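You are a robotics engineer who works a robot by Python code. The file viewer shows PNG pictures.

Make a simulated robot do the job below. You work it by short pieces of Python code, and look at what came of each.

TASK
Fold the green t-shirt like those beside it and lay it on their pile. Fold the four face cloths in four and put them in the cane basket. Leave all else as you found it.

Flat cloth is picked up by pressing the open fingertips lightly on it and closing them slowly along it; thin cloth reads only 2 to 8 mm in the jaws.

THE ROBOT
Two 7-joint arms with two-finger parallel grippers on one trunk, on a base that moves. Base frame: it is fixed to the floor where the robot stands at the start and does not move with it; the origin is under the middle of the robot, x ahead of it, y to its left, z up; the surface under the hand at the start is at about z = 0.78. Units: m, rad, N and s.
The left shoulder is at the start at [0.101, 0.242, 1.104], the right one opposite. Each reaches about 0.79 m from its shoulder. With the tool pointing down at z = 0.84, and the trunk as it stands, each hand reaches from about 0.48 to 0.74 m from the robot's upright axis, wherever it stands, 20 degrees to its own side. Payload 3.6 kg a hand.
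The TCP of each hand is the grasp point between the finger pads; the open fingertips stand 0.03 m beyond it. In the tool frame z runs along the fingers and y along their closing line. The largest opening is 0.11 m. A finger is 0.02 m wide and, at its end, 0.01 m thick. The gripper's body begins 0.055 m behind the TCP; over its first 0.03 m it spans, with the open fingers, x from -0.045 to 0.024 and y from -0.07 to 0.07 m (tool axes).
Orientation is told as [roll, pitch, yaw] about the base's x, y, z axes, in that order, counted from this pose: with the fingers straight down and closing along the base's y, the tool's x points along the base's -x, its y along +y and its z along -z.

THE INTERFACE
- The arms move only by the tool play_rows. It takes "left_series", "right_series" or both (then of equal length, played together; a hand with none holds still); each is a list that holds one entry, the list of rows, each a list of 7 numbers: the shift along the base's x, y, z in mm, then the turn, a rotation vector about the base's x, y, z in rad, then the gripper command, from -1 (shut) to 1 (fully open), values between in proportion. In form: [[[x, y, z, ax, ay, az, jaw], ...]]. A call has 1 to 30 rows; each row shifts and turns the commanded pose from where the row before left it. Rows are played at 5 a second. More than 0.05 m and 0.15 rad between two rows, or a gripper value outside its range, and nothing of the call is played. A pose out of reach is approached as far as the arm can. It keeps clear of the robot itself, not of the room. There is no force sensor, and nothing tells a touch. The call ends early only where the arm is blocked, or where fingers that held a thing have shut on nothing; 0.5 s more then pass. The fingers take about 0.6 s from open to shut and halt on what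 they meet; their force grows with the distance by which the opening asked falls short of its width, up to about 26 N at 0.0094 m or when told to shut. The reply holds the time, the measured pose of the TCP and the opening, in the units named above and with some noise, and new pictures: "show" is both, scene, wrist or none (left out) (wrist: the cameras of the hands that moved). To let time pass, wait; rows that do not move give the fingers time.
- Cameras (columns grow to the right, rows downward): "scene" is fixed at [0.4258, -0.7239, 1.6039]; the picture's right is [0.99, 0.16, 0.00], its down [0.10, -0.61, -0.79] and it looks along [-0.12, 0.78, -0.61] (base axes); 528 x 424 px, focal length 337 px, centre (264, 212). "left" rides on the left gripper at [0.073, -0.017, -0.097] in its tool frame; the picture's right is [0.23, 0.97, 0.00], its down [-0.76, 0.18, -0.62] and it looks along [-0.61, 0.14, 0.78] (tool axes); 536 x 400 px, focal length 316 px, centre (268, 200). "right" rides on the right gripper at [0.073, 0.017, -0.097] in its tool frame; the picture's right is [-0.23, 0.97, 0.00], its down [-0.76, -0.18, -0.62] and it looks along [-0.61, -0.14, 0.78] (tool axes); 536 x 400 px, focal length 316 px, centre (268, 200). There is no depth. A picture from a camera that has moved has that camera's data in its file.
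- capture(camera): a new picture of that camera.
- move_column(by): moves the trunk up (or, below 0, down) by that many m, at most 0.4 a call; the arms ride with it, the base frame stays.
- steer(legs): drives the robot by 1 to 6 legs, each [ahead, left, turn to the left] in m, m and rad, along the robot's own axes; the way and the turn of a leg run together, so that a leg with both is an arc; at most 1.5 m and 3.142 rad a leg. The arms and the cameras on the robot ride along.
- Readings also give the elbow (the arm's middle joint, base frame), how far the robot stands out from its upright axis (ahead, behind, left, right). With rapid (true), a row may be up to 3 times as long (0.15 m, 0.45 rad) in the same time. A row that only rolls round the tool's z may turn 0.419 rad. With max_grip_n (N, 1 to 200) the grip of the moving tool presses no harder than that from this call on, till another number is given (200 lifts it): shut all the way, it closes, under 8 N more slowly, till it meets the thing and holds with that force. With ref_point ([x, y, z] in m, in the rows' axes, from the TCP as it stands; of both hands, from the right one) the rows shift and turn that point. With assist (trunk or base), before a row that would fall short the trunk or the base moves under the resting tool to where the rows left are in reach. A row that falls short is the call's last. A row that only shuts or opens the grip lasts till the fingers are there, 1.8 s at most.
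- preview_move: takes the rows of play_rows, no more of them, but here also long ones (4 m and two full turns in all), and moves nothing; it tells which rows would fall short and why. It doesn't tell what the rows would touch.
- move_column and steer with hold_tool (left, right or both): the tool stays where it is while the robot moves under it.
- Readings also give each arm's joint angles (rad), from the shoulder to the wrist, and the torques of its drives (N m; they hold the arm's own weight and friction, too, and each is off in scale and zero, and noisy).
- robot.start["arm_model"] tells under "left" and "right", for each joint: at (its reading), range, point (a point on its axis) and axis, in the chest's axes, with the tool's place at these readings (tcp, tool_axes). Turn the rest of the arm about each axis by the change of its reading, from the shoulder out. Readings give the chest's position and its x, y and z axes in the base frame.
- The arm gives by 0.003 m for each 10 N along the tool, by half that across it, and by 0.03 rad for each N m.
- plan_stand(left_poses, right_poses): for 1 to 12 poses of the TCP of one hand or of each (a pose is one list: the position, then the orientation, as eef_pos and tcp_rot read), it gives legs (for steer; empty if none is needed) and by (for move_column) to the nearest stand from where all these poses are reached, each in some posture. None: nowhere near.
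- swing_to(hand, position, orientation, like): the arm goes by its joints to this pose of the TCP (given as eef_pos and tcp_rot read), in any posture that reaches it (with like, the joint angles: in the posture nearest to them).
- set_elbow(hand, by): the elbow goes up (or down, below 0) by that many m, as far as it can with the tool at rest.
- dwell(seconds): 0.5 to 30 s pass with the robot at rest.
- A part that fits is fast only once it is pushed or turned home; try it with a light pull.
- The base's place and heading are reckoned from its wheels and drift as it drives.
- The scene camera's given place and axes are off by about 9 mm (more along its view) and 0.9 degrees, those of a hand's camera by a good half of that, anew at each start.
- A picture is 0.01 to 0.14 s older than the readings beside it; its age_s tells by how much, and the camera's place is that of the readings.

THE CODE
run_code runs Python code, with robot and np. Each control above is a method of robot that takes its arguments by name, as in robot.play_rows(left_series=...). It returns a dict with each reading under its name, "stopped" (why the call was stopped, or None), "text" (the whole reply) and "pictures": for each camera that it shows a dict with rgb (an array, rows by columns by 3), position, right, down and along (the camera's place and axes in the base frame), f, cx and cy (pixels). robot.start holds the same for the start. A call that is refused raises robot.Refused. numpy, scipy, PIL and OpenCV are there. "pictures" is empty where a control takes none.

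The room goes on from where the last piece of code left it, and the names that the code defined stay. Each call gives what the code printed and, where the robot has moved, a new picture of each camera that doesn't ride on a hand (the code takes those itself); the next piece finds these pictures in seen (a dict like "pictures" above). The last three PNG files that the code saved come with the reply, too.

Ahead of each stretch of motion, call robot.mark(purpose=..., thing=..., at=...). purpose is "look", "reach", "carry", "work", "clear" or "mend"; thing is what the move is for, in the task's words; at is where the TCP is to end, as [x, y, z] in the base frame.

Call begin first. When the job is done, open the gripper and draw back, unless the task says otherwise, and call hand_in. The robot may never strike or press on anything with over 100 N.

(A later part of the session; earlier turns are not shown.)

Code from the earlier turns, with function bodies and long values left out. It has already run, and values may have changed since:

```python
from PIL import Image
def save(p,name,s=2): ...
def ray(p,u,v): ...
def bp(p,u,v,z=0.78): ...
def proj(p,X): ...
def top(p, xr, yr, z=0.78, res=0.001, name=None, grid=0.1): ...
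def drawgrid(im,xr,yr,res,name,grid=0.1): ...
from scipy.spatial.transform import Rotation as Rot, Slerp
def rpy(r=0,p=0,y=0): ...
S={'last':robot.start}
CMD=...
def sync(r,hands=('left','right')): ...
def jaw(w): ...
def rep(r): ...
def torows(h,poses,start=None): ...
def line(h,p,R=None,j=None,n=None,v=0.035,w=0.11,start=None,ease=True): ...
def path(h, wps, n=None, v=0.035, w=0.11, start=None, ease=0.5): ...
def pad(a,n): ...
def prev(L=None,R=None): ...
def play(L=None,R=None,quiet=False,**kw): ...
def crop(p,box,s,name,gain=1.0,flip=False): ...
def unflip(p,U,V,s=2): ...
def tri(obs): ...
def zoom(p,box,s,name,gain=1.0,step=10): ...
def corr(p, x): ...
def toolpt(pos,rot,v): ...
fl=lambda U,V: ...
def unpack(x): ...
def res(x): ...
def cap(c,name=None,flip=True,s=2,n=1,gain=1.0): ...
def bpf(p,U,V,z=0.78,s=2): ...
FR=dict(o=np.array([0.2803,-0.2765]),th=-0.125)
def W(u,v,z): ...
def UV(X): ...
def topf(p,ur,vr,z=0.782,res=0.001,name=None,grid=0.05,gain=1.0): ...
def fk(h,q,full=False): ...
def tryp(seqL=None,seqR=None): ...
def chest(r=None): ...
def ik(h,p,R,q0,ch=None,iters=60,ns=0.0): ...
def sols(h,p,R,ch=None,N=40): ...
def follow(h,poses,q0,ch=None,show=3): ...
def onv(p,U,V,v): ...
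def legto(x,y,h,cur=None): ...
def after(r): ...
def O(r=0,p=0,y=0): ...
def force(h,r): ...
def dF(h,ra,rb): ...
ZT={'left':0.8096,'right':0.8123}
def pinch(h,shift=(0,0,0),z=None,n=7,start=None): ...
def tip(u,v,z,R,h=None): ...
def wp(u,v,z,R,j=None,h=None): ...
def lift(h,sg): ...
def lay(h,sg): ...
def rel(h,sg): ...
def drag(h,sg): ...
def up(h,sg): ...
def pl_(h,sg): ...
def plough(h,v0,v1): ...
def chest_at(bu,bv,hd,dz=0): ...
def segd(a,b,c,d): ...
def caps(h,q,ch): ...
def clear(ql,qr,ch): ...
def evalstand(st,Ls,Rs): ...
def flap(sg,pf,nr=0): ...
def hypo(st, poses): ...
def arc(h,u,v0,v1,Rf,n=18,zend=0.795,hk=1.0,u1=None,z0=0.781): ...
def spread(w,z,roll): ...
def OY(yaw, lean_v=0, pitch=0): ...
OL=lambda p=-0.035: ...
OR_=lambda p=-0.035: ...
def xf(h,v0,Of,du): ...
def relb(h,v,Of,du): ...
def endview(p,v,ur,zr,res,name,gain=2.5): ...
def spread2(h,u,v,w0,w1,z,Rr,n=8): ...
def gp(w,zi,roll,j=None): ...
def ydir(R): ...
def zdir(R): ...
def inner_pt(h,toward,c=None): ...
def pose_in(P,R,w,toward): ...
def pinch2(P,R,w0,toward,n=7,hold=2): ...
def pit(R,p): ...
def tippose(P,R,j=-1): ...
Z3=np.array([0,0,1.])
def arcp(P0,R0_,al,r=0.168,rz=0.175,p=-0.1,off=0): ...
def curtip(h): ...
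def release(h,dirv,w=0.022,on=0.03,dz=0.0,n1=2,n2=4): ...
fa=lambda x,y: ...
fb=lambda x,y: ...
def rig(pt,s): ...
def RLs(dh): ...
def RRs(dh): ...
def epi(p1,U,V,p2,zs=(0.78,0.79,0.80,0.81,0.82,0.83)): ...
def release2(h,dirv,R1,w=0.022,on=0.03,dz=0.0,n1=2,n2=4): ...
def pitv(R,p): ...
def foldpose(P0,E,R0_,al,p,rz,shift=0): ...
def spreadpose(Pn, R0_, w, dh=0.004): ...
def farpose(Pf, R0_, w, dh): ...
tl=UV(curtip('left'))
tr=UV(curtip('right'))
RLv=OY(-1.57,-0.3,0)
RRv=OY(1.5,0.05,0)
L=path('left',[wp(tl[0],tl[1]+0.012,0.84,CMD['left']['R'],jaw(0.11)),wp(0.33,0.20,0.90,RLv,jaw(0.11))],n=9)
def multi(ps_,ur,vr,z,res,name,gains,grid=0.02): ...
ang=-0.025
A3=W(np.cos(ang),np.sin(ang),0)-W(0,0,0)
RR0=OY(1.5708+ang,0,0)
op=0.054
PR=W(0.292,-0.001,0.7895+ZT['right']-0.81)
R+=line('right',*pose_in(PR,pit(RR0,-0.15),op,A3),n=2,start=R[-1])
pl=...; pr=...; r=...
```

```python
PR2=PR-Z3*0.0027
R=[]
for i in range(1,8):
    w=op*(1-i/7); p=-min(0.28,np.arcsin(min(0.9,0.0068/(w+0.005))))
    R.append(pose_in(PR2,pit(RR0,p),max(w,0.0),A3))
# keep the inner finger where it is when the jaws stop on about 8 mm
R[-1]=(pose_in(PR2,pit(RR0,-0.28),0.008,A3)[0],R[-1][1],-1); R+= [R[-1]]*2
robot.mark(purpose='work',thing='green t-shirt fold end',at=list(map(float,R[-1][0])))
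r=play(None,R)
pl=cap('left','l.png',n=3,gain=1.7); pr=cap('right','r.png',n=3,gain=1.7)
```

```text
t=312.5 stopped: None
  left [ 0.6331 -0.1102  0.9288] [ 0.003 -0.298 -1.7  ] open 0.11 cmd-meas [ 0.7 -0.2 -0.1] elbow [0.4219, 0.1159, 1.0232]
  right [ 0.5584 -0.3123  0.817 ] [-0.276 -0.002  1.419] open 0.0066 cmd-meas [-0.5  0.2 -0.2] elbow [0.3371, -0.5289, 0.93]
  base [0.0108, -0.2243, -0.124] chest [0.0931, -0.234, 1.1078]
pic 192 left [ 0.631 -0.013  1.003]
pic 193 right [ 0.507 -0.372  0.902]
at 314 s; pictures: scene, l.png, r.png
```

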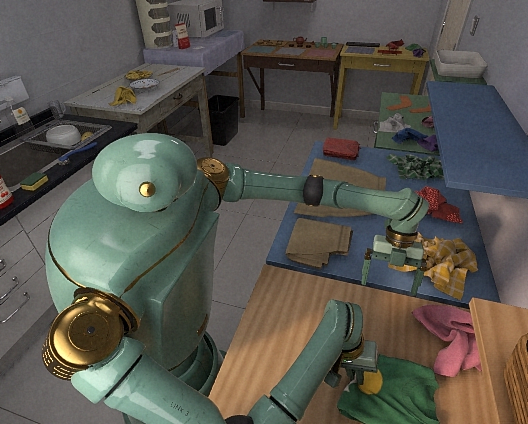

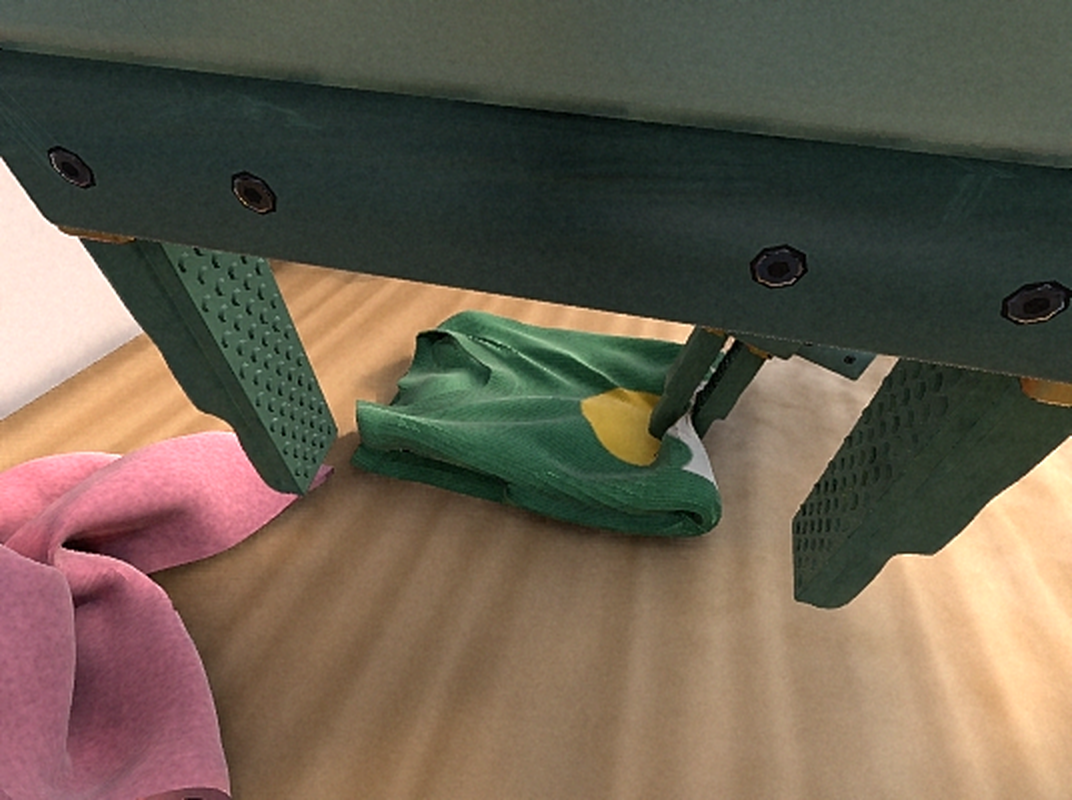

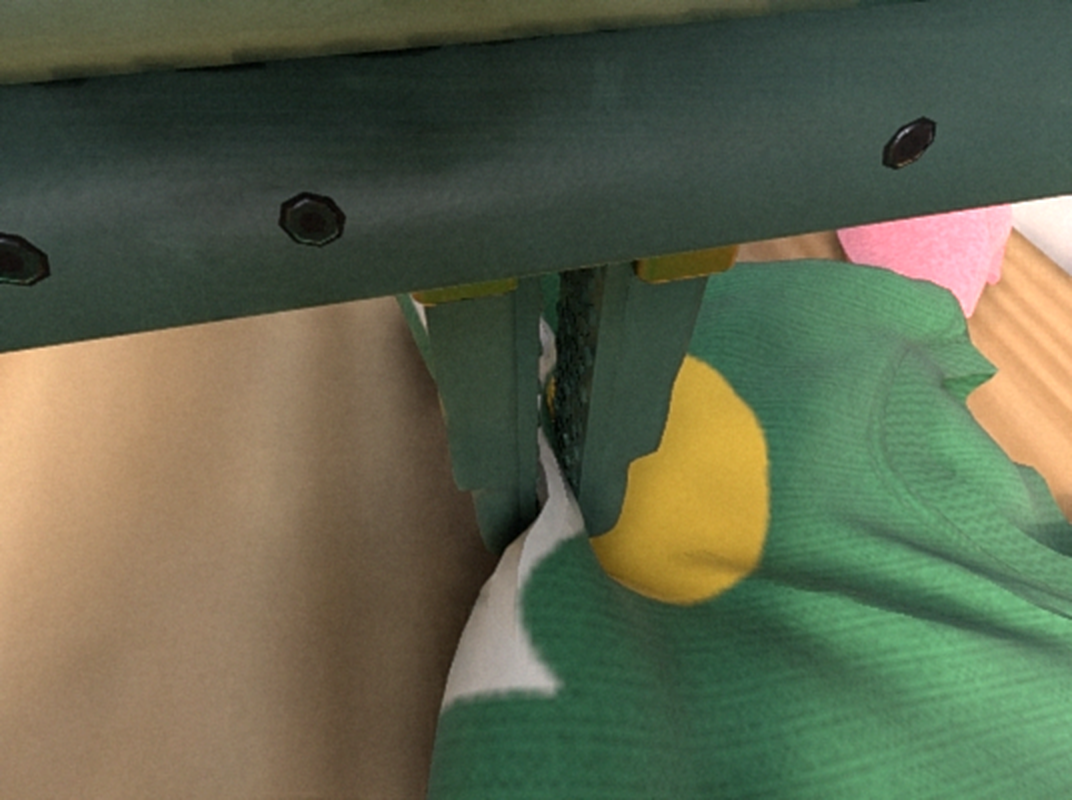

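```python
R=path('right',[tippose(W(0.305,-0.001,0.85),pit(RR0,-0.2)),tippose(W(0.32,-0.003,0.93),pit(RR0,-0.08)),tippose(W(0.315,-0.005,1.0),pit(RR0,0.0))],n=13)
r=prev(None,R)
if 'every row' in r['text']:
    robot.mark(purpose='carry',thing='green t-shirt',at=list(map(float,W(0.177,-0.445,0.86))))
    r=play(None,R)
    pl=cap('left','l.png',n=1,gain=1.7); pr=cap('right','r.png',n=1,gain=1.7); ps=cap('scene',n=1); crop(ps,(280,230,480,424),5,'s.png',gain=1.4)
```

```text
every row is in reach
t=317.1 stopped: None
  left [ 0.6335 -0.1103  0.9285] [ 0.003 -0.298 -1.7  ] open 0.11 cmd-meas [ 0.3 -0.1  0.2] elbow [0.4229, 0.1161, 1.0227]
  right [ 0.5935 -0.3213  1.0299] [ 0.004 -0.004  1.424] open 0.0064 cmd-meas [-1.3  0.6  0.1] elbow [0.3929, -0.508, 1.1229]
  base [0.0108, -0.2243, -0.124] chest [0.0936, -0.2341, 1.1077]
pic 194 left [ 0.631 -0.013  1.002]
pic 195 right [ 0.567 -0.384  1.122]
pic 196 scene [ 0.426 -0.719  1.598]
at 319 s; pictures: scene, l.png, r.png, s.png
```

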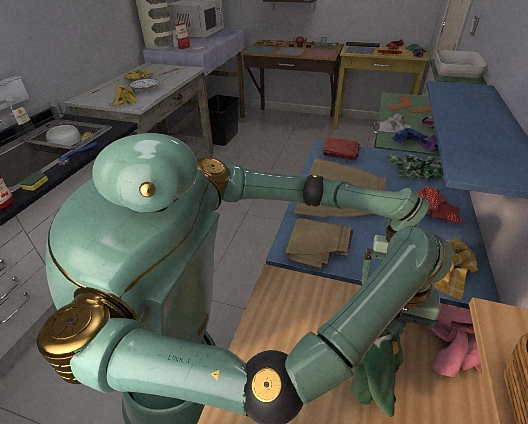

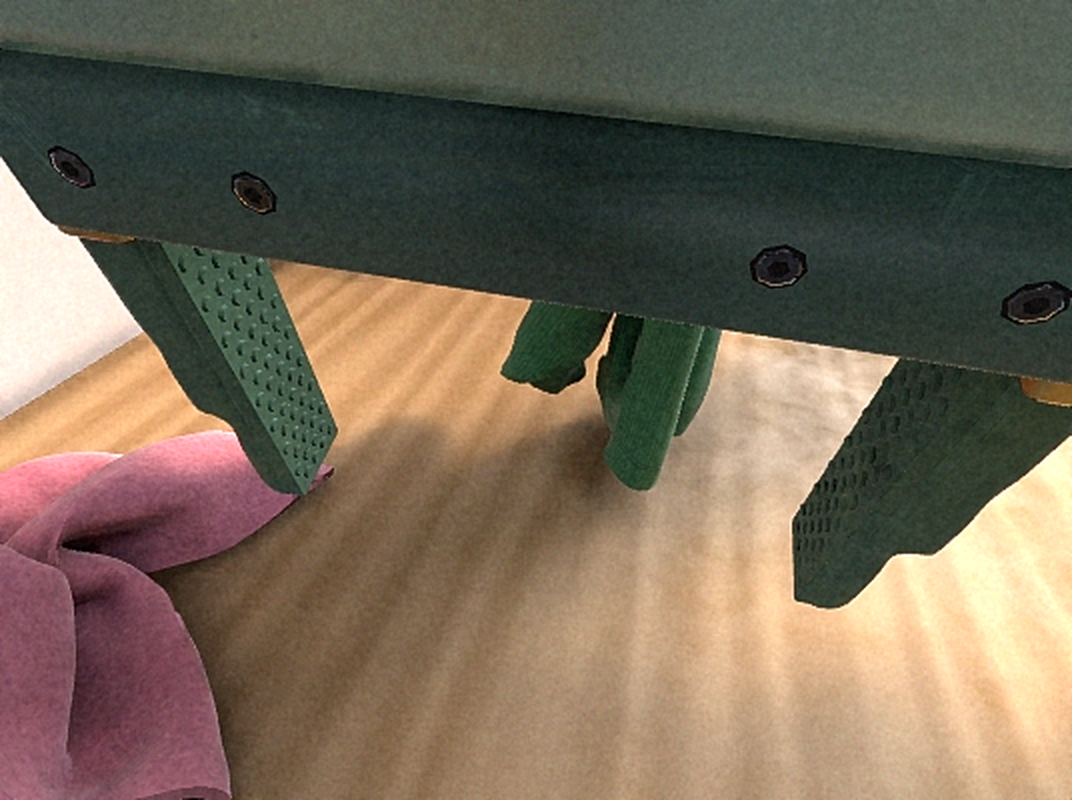

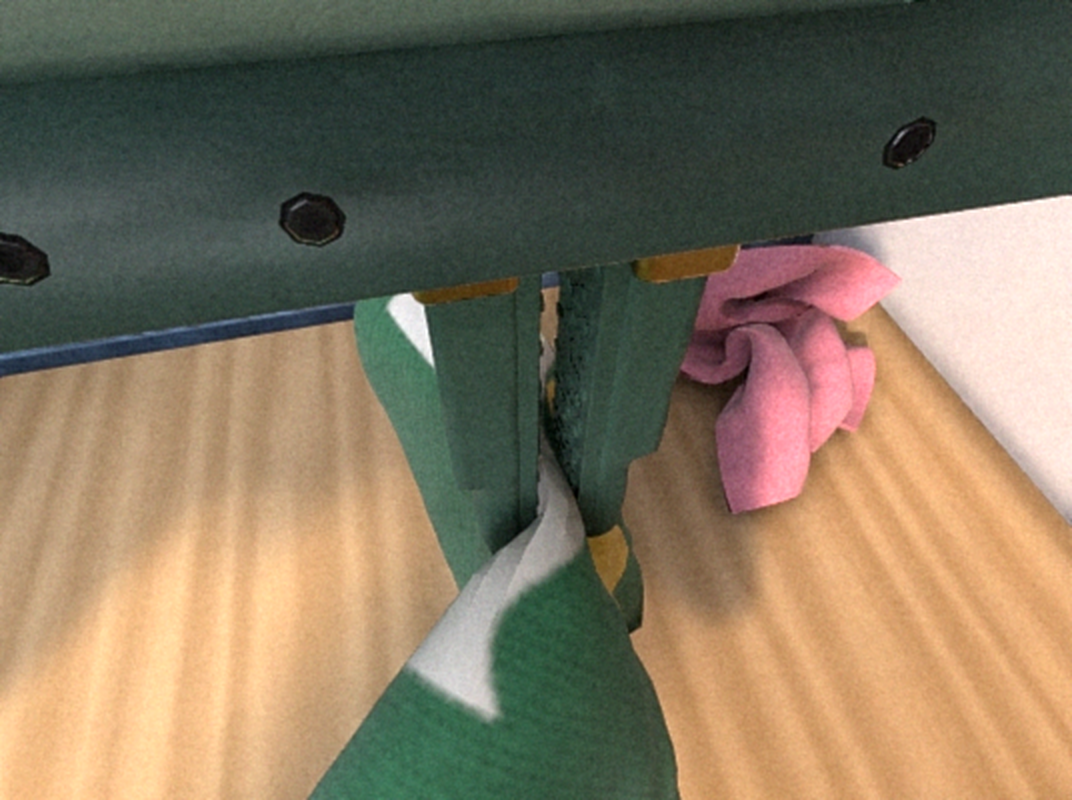

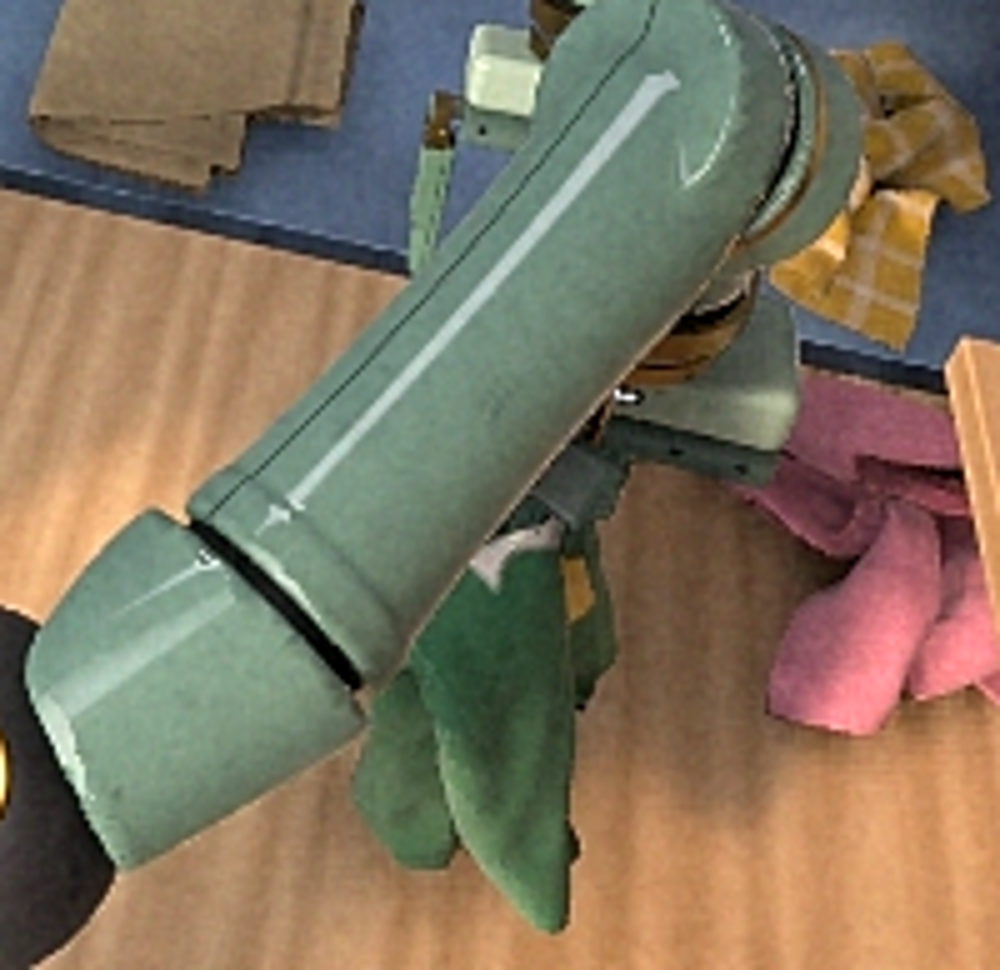

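```python
pl=cap('left',n=4); ps=cap('scene',n=4)
crop(pl,(536-380,400-260,536-230,400-140),7,'a.png',gain=2.6,flip=True)
crop(ps,(330,300,430,424),8,'s.png',gain=1.8)
for nm,U,V in [('hemL',635,488),('hemR',680,435),('colL',505,375),('col2',555,392)]:
    print(nm,[UV(bpf(pl,U,V,z)).round(3).tolist() for z in (0.79,0.81,0.83,0.85,0.87)])
for nm,U,V in [('hemR',366,403),('shR',390,416)]:
    print(nm,[UV(bp(ps,U,V,z)).round(3).tolist() for z in (0.79,0.81,0.83,0.85,0.87)])
```

```text
pic 197 left [ 0.631 -0.013  1.002]
pic 198 scene [ 0.426 -0.719  1.598]
hemL [[0.303, 0.06, 0.79], [0.305, 0.083, 0.81], [0.306, 0.106, 0.83], [0.307, 0.129, 0.85], [0.308, 0.152, 0.87]]
hemR [[0.282, 0.008, 0.79], [0.285, 0.036, 0.81], [0.289, 0.064, 0.83], [0.292, 0.092, 0.85], [0.295, 0.12, 0.87]]
colL [[0.393, -0.023, 0.79], [0.385, 0.008, 0.81], [0.378, 0.039, 0.83], [0.371, 0.07, 0.85], [0.364, 0.101, 0.87]]
col2 [[0.359, -0.014, 0.79], [0.355, 0.016, 0.81], [0.351, 0.046, 0.83], [0.346, 0.076, 0.85], [0.342, 0.106, 0.87]]
hemR [[0.318, -0.047, 0.79], [0.315, -0.056, 0.81], [0.312, -0.066, 0.83], [0.309, -0.075, 0.85], [0.306, -0.084, 0.87]]
shR [[0.369, -0.059, 0.79], [0.365, -0.068, 0.81], [0.361, -0.077, 0.83], [0.357, -0.086, 0.85], [0.352, -0.095, 0.87]]
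at 322 s; pictures: a.png, s.png
```

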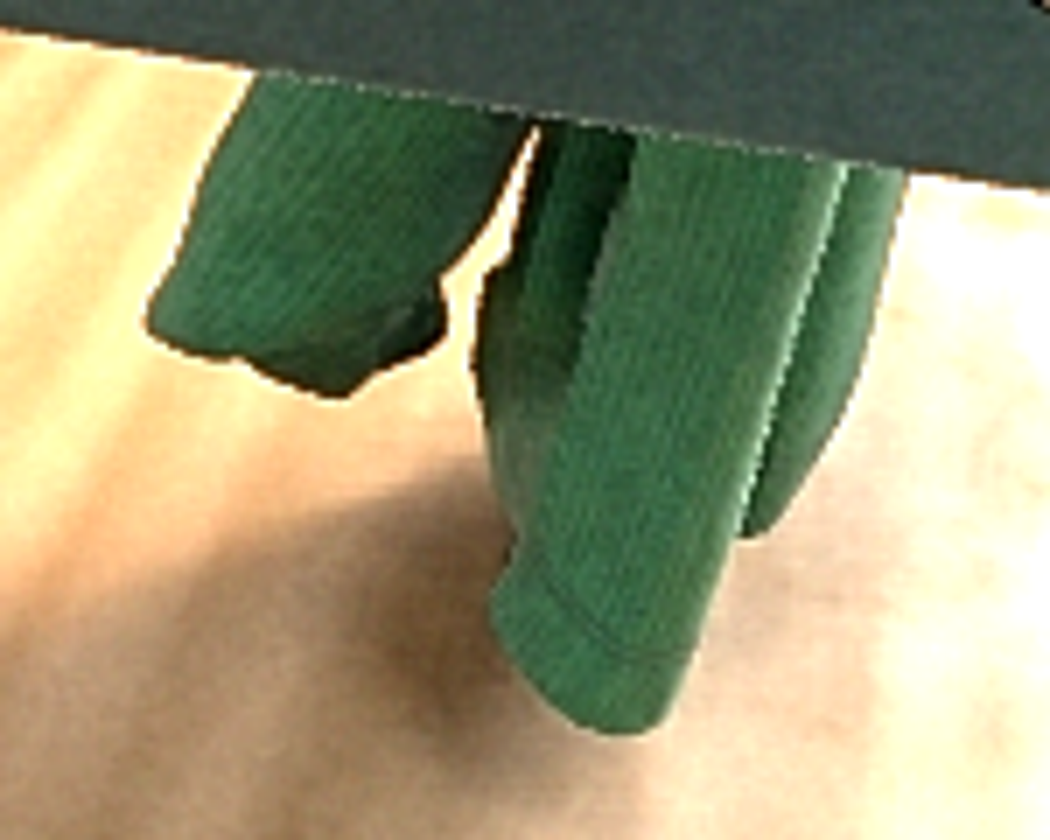

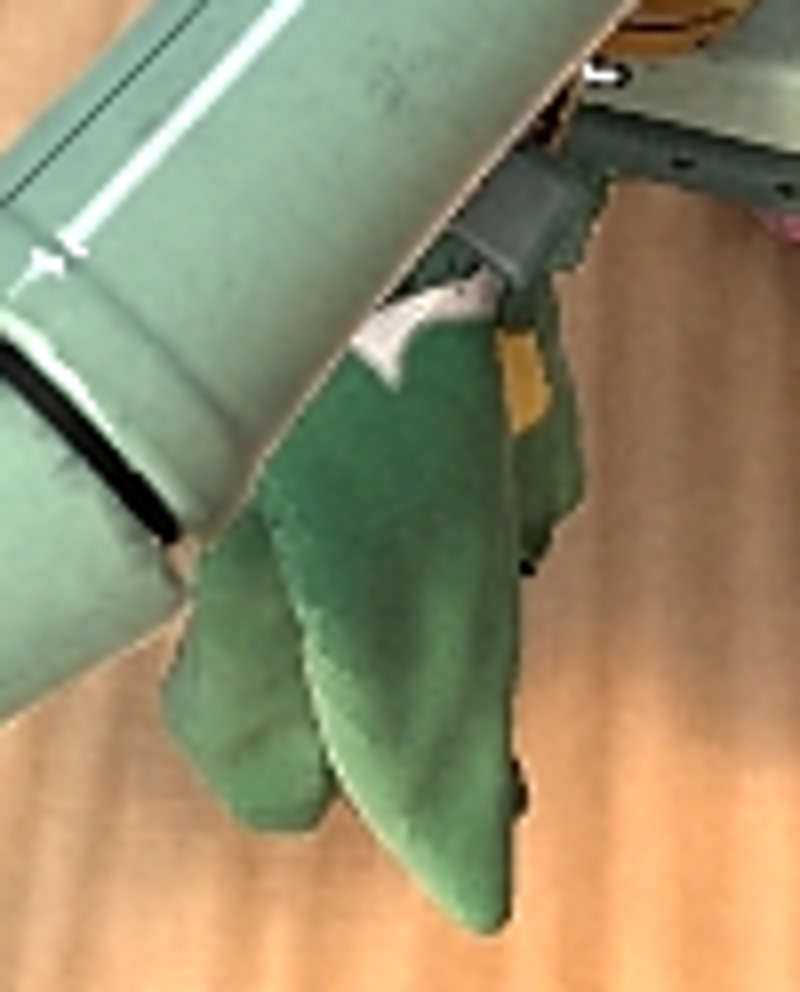

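```python
st=(-0.28,0.11,-0.25)
def RP(lean): return OY(np.pi,lean,0)
# lay-down path in the table frame
lay=[wp(0.177,-0.19,1.025,RP(0.10),-1,'right'),wp(0.177,-0.255,0.995,RP(0.2),-1,'right'),wp(0.177,-0.33,0.945,RP(0.22),-1,'right'),wp(0.177,-0.395,0.89,RP(0.12),-1,'right'),wp(0.177,-0.445,0.832,RP(0.0),-1,'right')]
pre=wp(0.19,-0.12,1.035,RP(0.0),-1,'right')
hp=hypo(st,[pre]+lay)
print([UV(h[0]).round(3) for h in hp])
seq=path('right',[hp[0]],n=16); seq2=seq+path('right',hp[1:],n=14,start=seq[-1])
view=hypo(st,[wp(0.20,0.25,0.90,OY(-1.6,-0.45,0),1)])[0]
Lv=path('left',[view],n=16)
r=prev(Lv,seq2)
q=np.array(S['last']['right_joint angles'])
o=follow('right',seq2,q,show=0)
x,y,h=S['last']['robot x, y, heading']; b_=W(st[0],st[1],0); dR=Rot.from_euler('z',(FR['th']+st[2])-h)
for i in range(15,30,2):
    el=dR.apply(o[i][2]-[x,y,0])+b_; print(i,UV(el).round(3),o[i][0].round(2),round(o[i][1],4))
el=dR.apply(o[-1][2]-[x,y,0])+b_; print(UV(el).round(3))
```

```text
[array([ 0.238, -0.088,  1.067]), array([ 0.244, -0.162,  1.057]), array([ 0.261, -0.228,  1.027]), array([ 0.28 , -0.301,  0.977]), array([ 0.295, -0.361,  0.922]), array([ 0.307, -0.406,  0.864])]
every row is in reach
15 [-0.002 -0.329  1.199] [ 2.13  0.47 -1.53  1.61  2.63 -2.17 -1.46] 0.0
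17 [-0.026 -0.36   1.191] [ 2.12  0.6  -1.53  1.66  2.63 -2.14 -1.56] 0.0
19 [-0.057 -0.394  1.169] [ 2.06  0.76 -1.5   1.67  2.62 -2.12 -1.7 ] 0.0
21 [-0.083 -0.418  1.135] [ 1.93  0.88 -1.42  1.6   2.57 -2.12 -1.89] 0.0
23 [-0.101 -0.429  1.106] [ 1.78  0.95 -1.34  1.51  2.49 -2.12 -2.07] 0.0
25 [-0.108 -0.432  1.083] [ 1.65  0.97 -1.27  1.42  2.33 -2.11 -2.22] 0.0
27 [-0.111 -0.431  1.06 ] [ 1.53  0.97 -1.2   1.35  2.15 -2.06 -2.35] 0.0
29 [-0.112 -0.428  1.042] [ 1.43  0.95 -1.14  1.29  2.   -2.01 -2.44] 0.0
[-0.112 -0.428  1.042]
at 325 s; pictures: scene
```

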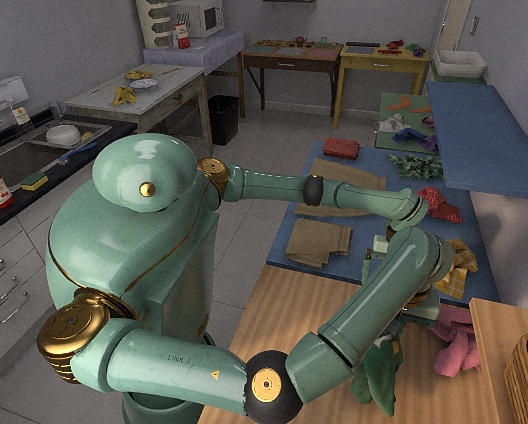

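```python
robot.mark(purpose='carry',thing='green t-shirt',at=list(map(float,W(0.177,-0.445,0.86))))
r=play(Lv,seq,quiet=True)
r=robot.steer(legs=[legto(*W(st[0],st[1],0)[:2],FR['th']+st[2])]); after(r)
cap('left'); pl=cap('left','l.png',n=2,gain=1.7); pr=cap('right','r.png',n=2,gain=1.7); ps=cap('scene',n=2); crop(ps,(220,230,420,424),5,'s.png',gain=1.4)
print(UV(curtip('right')))
```

```text
t=330.6 stopped: None
  left [ 0.512  -0.0423  0.9275] [ 0.014 -0.45  -1.735] open 0.11 cmd-meas [0. 0. 0.] elbow [0.394, 0.2919, 1.0389]
  right [ 0.4531 -0.4215  1.0679] [-0.002  0.002  3.014] open 0.006 cmd-meas [0. 0. 0.] elbow [0.248, -0.6031, 1.162]
  base [0.0153, -0.134, -0.381] chest [0.0934, -0.1625, 1.1091]
pic 199 left [0.514 0.065 0.986]
pic 200 left [0.514 0.065 0.986]
pic 201 right [ 0.516 -0.447  1.161]
pic 202 scene [ 0.426 -0.719  1.598]
[ 0.1896 -0.1223  1.0379]
at 333 s; pictures: scene, l.png, r.png, s.png
```

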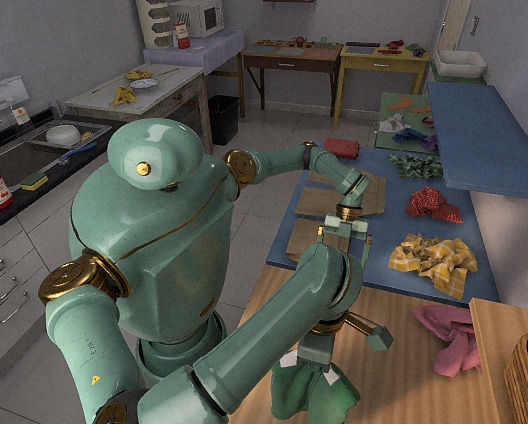

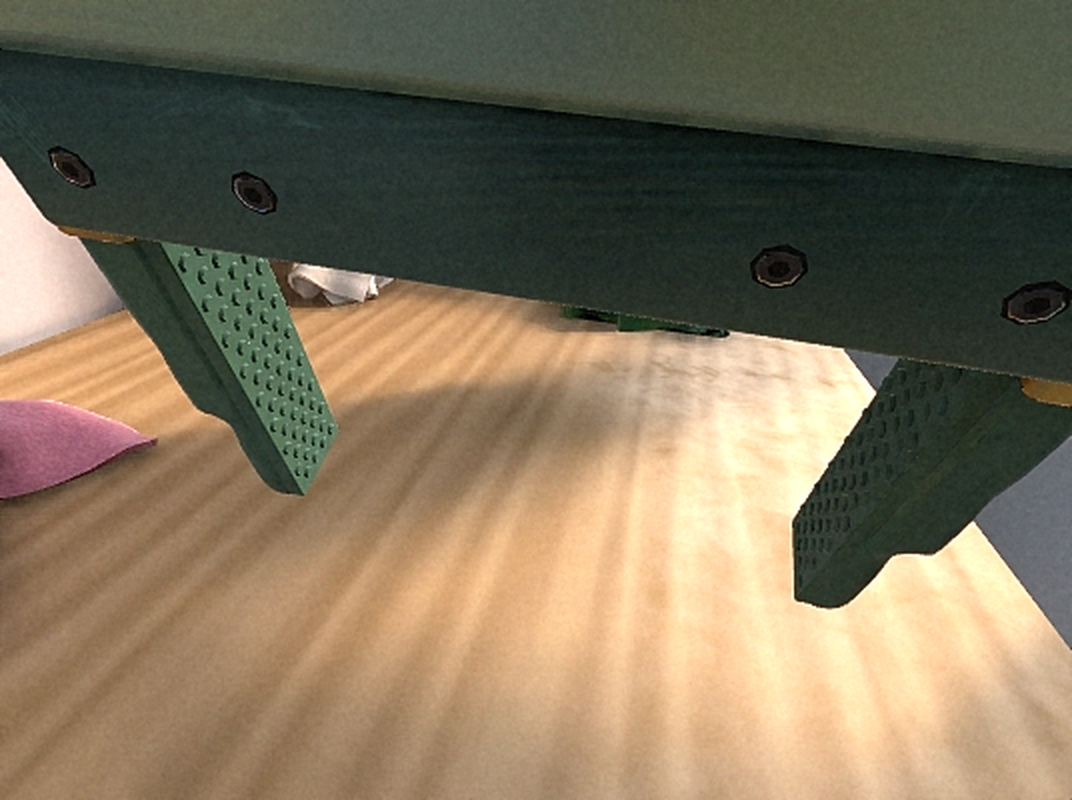

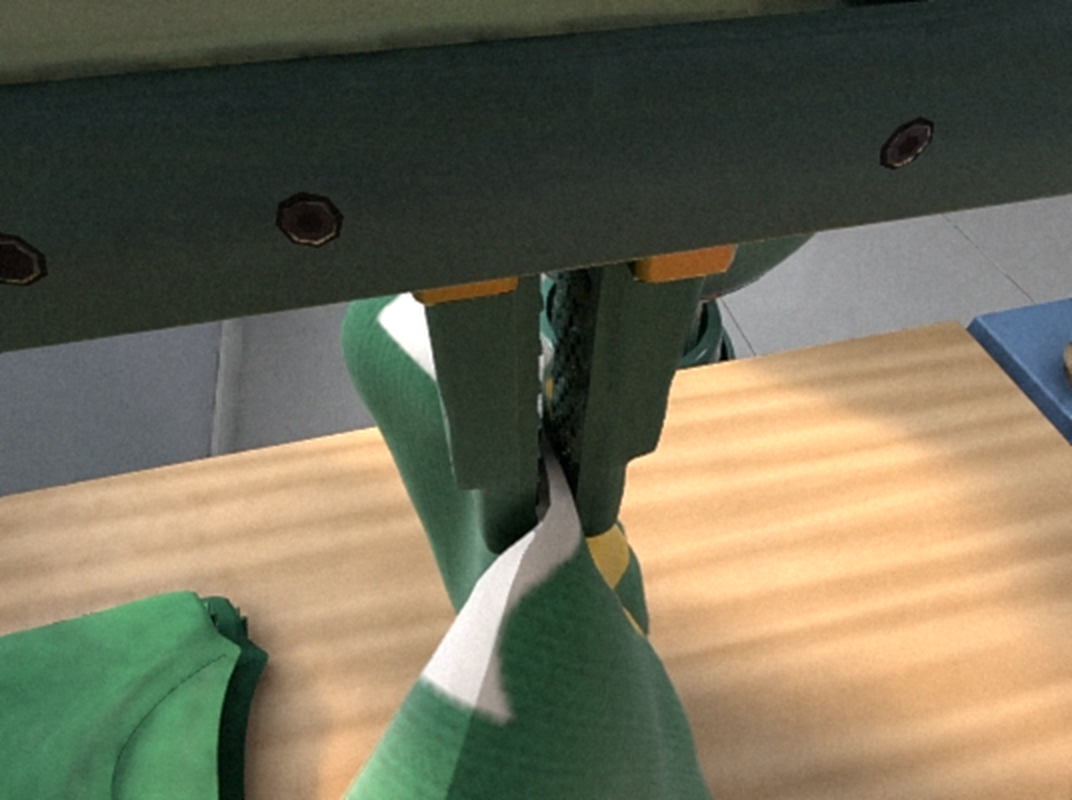

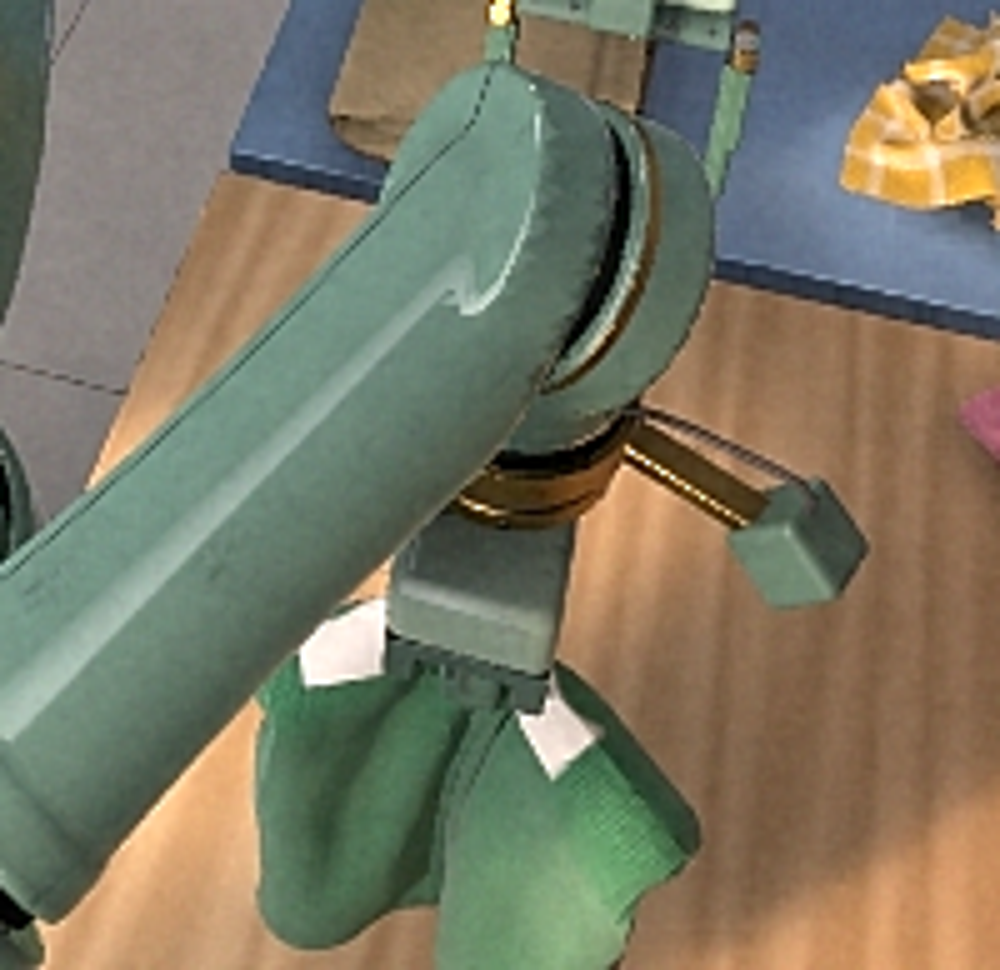

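```python
lay1=[wp(0.181,-0.165,1.0,RP(0.15),-1,'right'),wp(0.178,-0.235,0.945,RP(0.3),-1,'right'),wp(0.177,-0.31,0.875,RP(0.3),-1,'right')]
R=path('right',lay1,n=12)
L=path('left',[wp(0.19,0.10,0.91,OY(-1.6,-0.62,0),1)],n=12)
r=prev(L,R)
if 'every row' in r['text']:
    robot.mark(purpose='carry',thing='green t-shirt',at=list(map(float,W(0.177,-0.445,0.86))))
    r=play(L,R)
    pl=cap('left','l.png',n=3,gain=1.7); pr=cap('right','r.png',n=3,gain=1.7)
```

```text
every row is in reach
t=335.7 stopped: None
  left [ 0.4828 -0.184   0.9352] [ 0.023 -0.618 -1.735] open 0.11 cmd-meas [ 0.7  0.3 -0.8] elbow [0.4541, 0.1899, 0.9821]
  right [ 0.4157 -0.6155  0.9057] [-0.299  0.     3.012] open 0.006 cmd-meas [0.5 0.6 0.3] elbow [0.1252, -0.6801, 1.0271]
  base [0.0153, -0.134, -0.381] chest [0.0931, -0.1628, 1.1093]
pic 203 left [ 0.485 -0.069  0.975]
pic 204 right [ 0.475 -0.666  0.989]
at 337 s; pictures: scene, l.png, r.png
```

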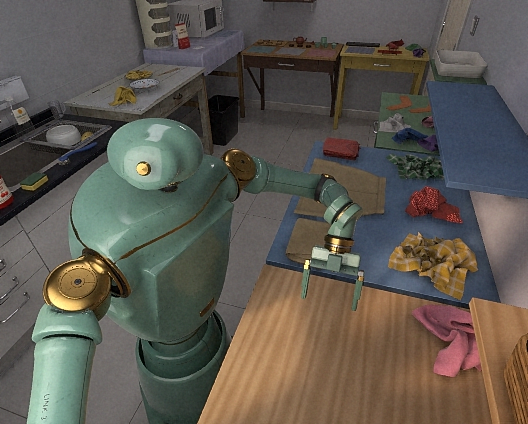

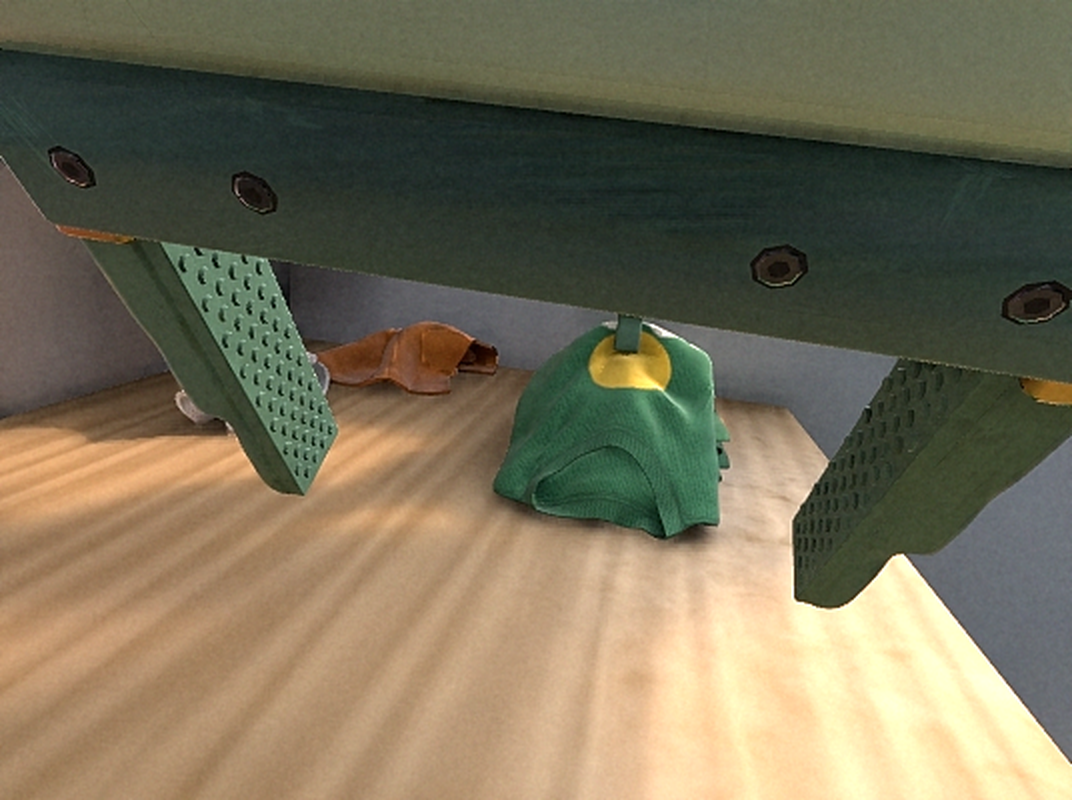

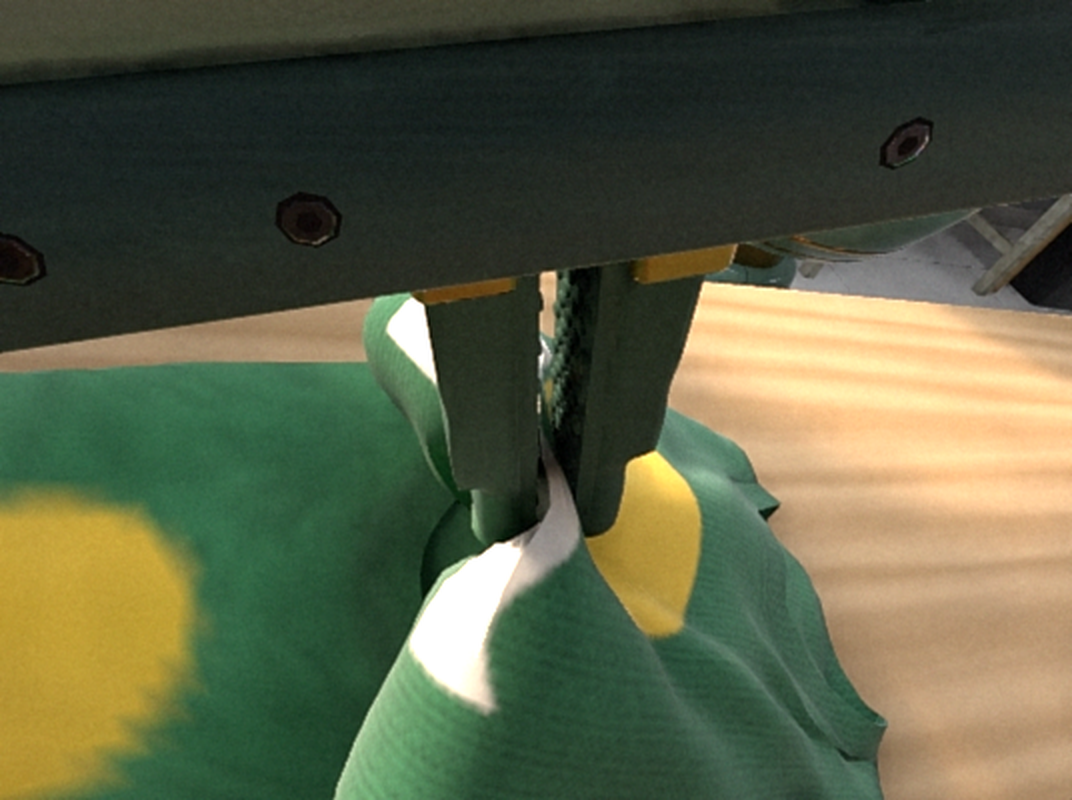

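```python
for nm,U,V,z in [('shR',496,489,0.785),('shL',719,524,0.785),('colR',533,505,0.79),('colL',668,538,0.785),('pile corner',731,466,0.785)]:
    print(nm,UV(bpf(pl,U,V,z)).round(3))
for nm,U,V,z in [('pile near edge',200,363,0.815),('pile near edge',20,372,0.815),('sun',195,600,0.82)]:
    print(nm,UV(bpf(pr,U,V,z)).round(3))
crop(pl,(536-400,400-290,536-220,400-150),6,'a.png',gain=2.2,flip=True)
```

```text
shR [ 0.251 -0.178  0.785]
shL [ 0.093 -0.184  0.785]
colR [ 0.22  -0.152  0.79 ]
colL [ 0.129 -0.149  0.785]
pile corner [ 0.068 -0.308  0.785]
pile near edge [ 0.076 -0.389  0.815]
pile near edge [ 0.082 -0.437  0.815]
sun [ 0.163 -0.383  0.82 ]
at 337 s; pictures: a.png
```

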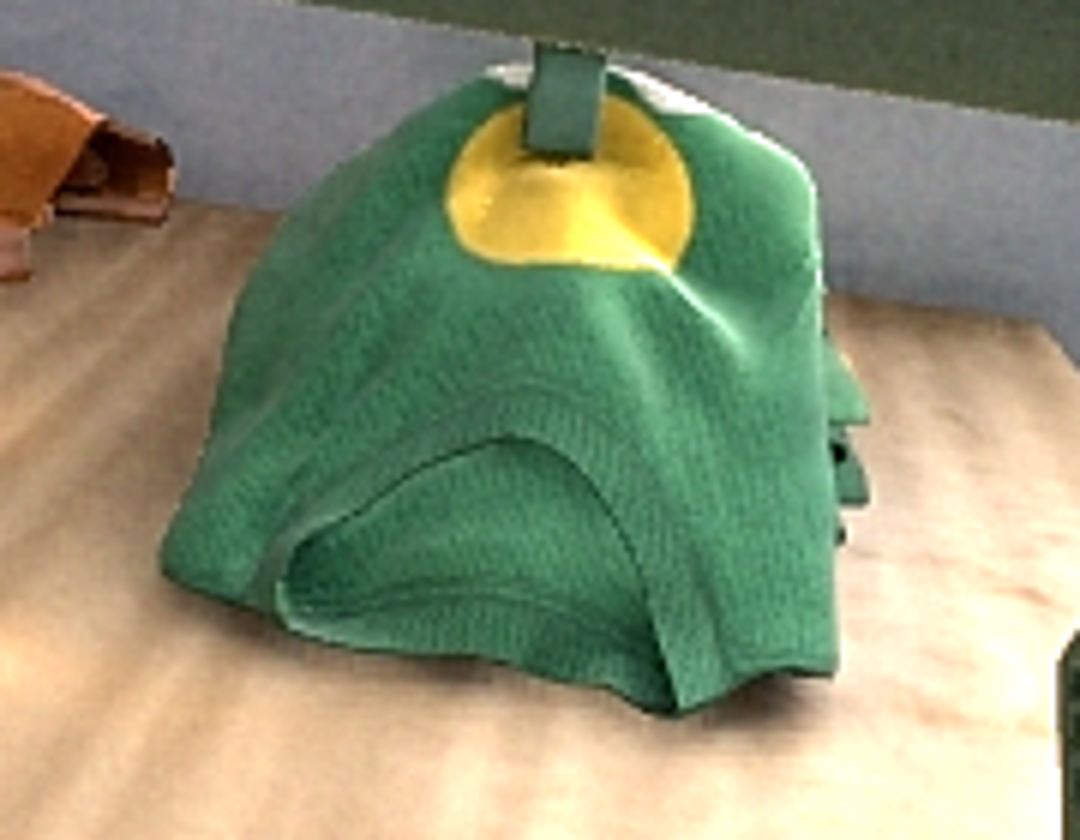

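```python
lay2=[wp(0.173,-0.37,0.852,RP(0.2),-1,'right'),wp(0.171,-0.44,0.838,RP(0.02),-1,'right')]
R=path('right',lay2,n=10)
r=prev(None,R)
if 'every row' in r['text']:
    r=play(None,R)
    pl=cap('left',n=4); crop(pl,(536-400,400-280,536-220,400-150),6,'a.png',gain=2.2,flip=True); pr=cap('right','r.png',n=3,gain=1.7)
```

```text
every row is in reach
t=342.4 stopped: None
  left [ 0.4829 -0.1839  0.9351] [ 0.023 -0.618 -1.735] open 0.11 cmd-meas [ 0.6  0.2 -0.7] elbow [0.4541, 0.1899, 0.9821]
  right [ 0.3948 -0.7358  0.8703] [-0.017 -0.003  3.018] open 0.006 cmd-meas [ 0.2  0.8 -0. ] elbow [0.1132, -0.6819, 1.022]
  base [0.0153, -0.134, -0.381] chest [0.0932, -0.1628, 1.1093]
pic 205 left [ 0.485 -0.068  0.975]
pic 206 right [ 0.458 -0.761  0.963]
at 343 s; pictures: scene, a.png, r.png
```

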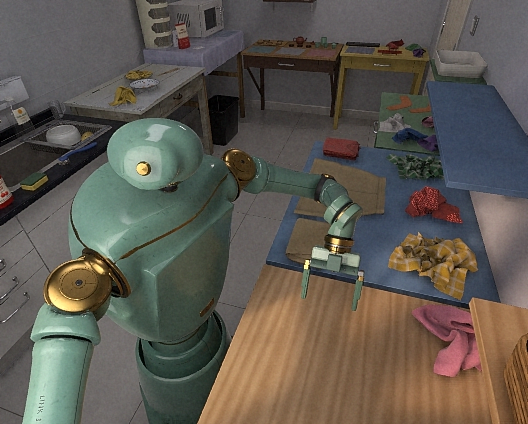

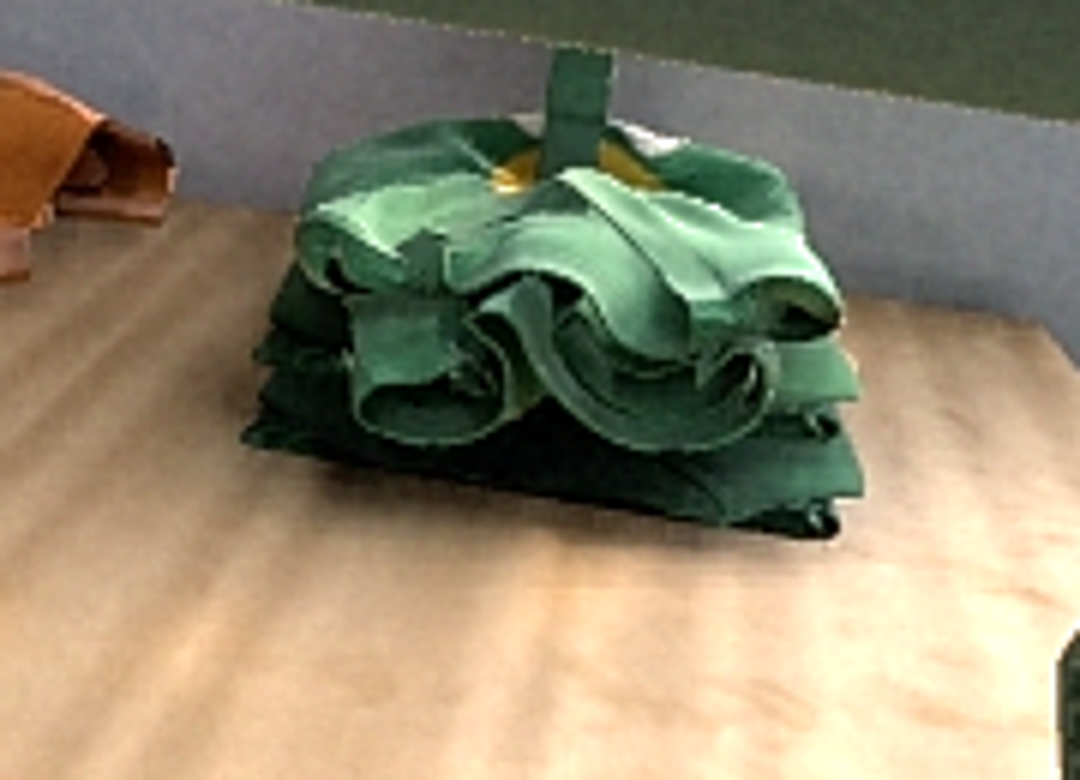

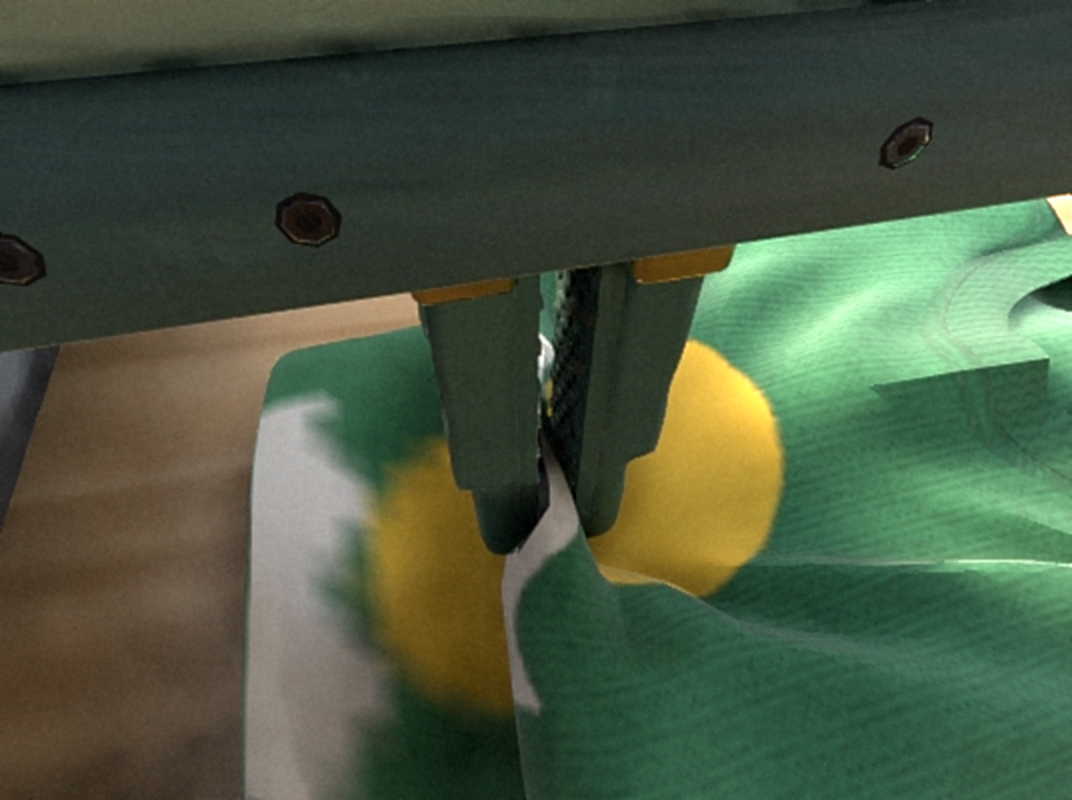

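```python
fc=lambda x,y:(536-(220+x/6),400-(150+y/6))
for nm,x,y in [('far roll bottom',430,443),('near roll bottom',660,450),('ridge top',530,277),('groove',545,400),('far out',352,400),('near out',778,380),('pile far',243,440),('pile near',838,535),('pile mid',540,497),('top near',858,398),('top far',255,355),('sh near',840,320),('sh far',300,240),('collar',640,360)]:
    print(nm,[UV(bp(pl,*fc(x,y),z)).round(3).tolist() for z in (0.78,0.80,0.81,0.82,0.83,0.85)])
for nm,U,V,z in [('pile fold',247,600,0.81),('pile fold',262,410,0.81),('nose',520,750,0.84)]:
    print(nm,UV(bpf(pr,U,V,z)).round(3))
def vplane(p,v,ur,zr,res,name,gain=2.2): endview(p,v,ur,zr,res,name,gain)
endview(pl,-0.275,(0.06,0.29),(0.77,0.89),0.0002,'b.png',2.4)
```

```text
far roll bottom [[0.198, -0.307, 0.78], [0.196, -0.251, 0.8], [0.195, -0.224, 0.81], [0.194, -0.196, 0.82], [0.193, -0.169, 0.83], [0.191, -0.113, 0.85]]
near roll bottom [[0.129, -0.335, 0.78], [0.134, -0.276, 0.8], [0.136, -0.247, 0.81], [0.139, -0.218, 0.82], [0.141, -0.189, 0.83], [0.146, -0.131, 0.85]]
ridge top [[0.176, -0.522, 0.78], [0.176, -0.445, 0.8], [0.176, -0.406, 0.81], [0.176, -0.367, 0.82], [0.176, -0.329, 0.83], [0.176, -0.251, 0.85]]
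groove [[0.165, -0.366, 0.78], [0.166, -0.304, 0.8], [0.167, -0.274, 0.81], [0.168, -0.243, 0.82], [0.168, -0.212, 0.83], [0.17, -0.151, 0.85]]
far out [[0.226, -0.334, 0.78], [0.221, -0.276, 0.8], [0.218, -0.247, 0.81], [0.216, -0.218, 0.82], [0.213, -0.189, 0.83], [0.208, -0.131, 0.85]]
near out [[0.084, -0.431, 0.78], [0.094, -0.363, 0.8], [0.098, -0.329, 0.81], [0.103, -0.295, 0.82], [0.108, -0.261, 0.83], [0.118, -0.193, 0.85]]
pile far [[0.251, -0.283, 0.78], [0.244, -0.23, 0.8], [0.24, -0.204, 0.81], [0.236, -0.177, 0.82], [0.232, -0.151, 0.83], [0.225, -0.098, 0.85]]
pile near [[0.08, -0.287, 0.78], [0.09, -0.233, 0.8], [0.095, -0.207, 0.81], [0.1, -0.18, 0.82], [0.105, -0.153, 0.83], [0.115, -0.1, 0.85]]
pile mid [[0.164, -0.277, 0.78], [0.165, -0.225, 0.8], [0.166, -0.199, 0.81], [0.167, -0.173, 0.82], [0.167, -0.147, 0.83], [0.169, -0.094, 0.85]]
top near [[0.057, -0.424, 0.78], [0.069, -0.357, 0.8], [0.075, -0.323, 0.81], [0.082, -0.29, 0.82], [0.088, -0.256, 0.83], [0.1, -0.188, 0.85]]
top far [[0.262, -0.364, 0.78], [0.254, -0.303, 0.8], [0.249, -0.272, 0.81], [0.245, -0.242, 0.82], [0.24, -0.211, 0.83], [0.232, -0.15, 0.85]]
sh near [[0.051, -0.529, 0.78], [0.064, -0.451, 0.8], [0.07, -0.412, 0.81], [0.077, -0.373, 0.82], [0.083, -0.334, 0.83], [0.096, -0.256, 0.85]]
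sh far [[0.272, -0.525, 0.78], [0.262, -0.448, 0.8], [0.257, -0.409, 0.81], [0.253, -0.37, 0.82], [0.248, -0.331, 0.83], [0.238, -0.253, 0.85]]
collar [[0.133, -0.429, 0.78], [0.138, -0.361, 0.8], [0.14, -0.327, 0.81], [0.142, -0.293, 0.82], [0.144, -0.259, 0.83], [0.149, -0.191, 0.85]]
pile fold [ 0.163 -0.512  0.81 ]
pile fold [ 0.102 -0.51   0.81 ]
nose [ 0.215 -0.454  0.84 ]
at 343 s; pictures: b.png
```

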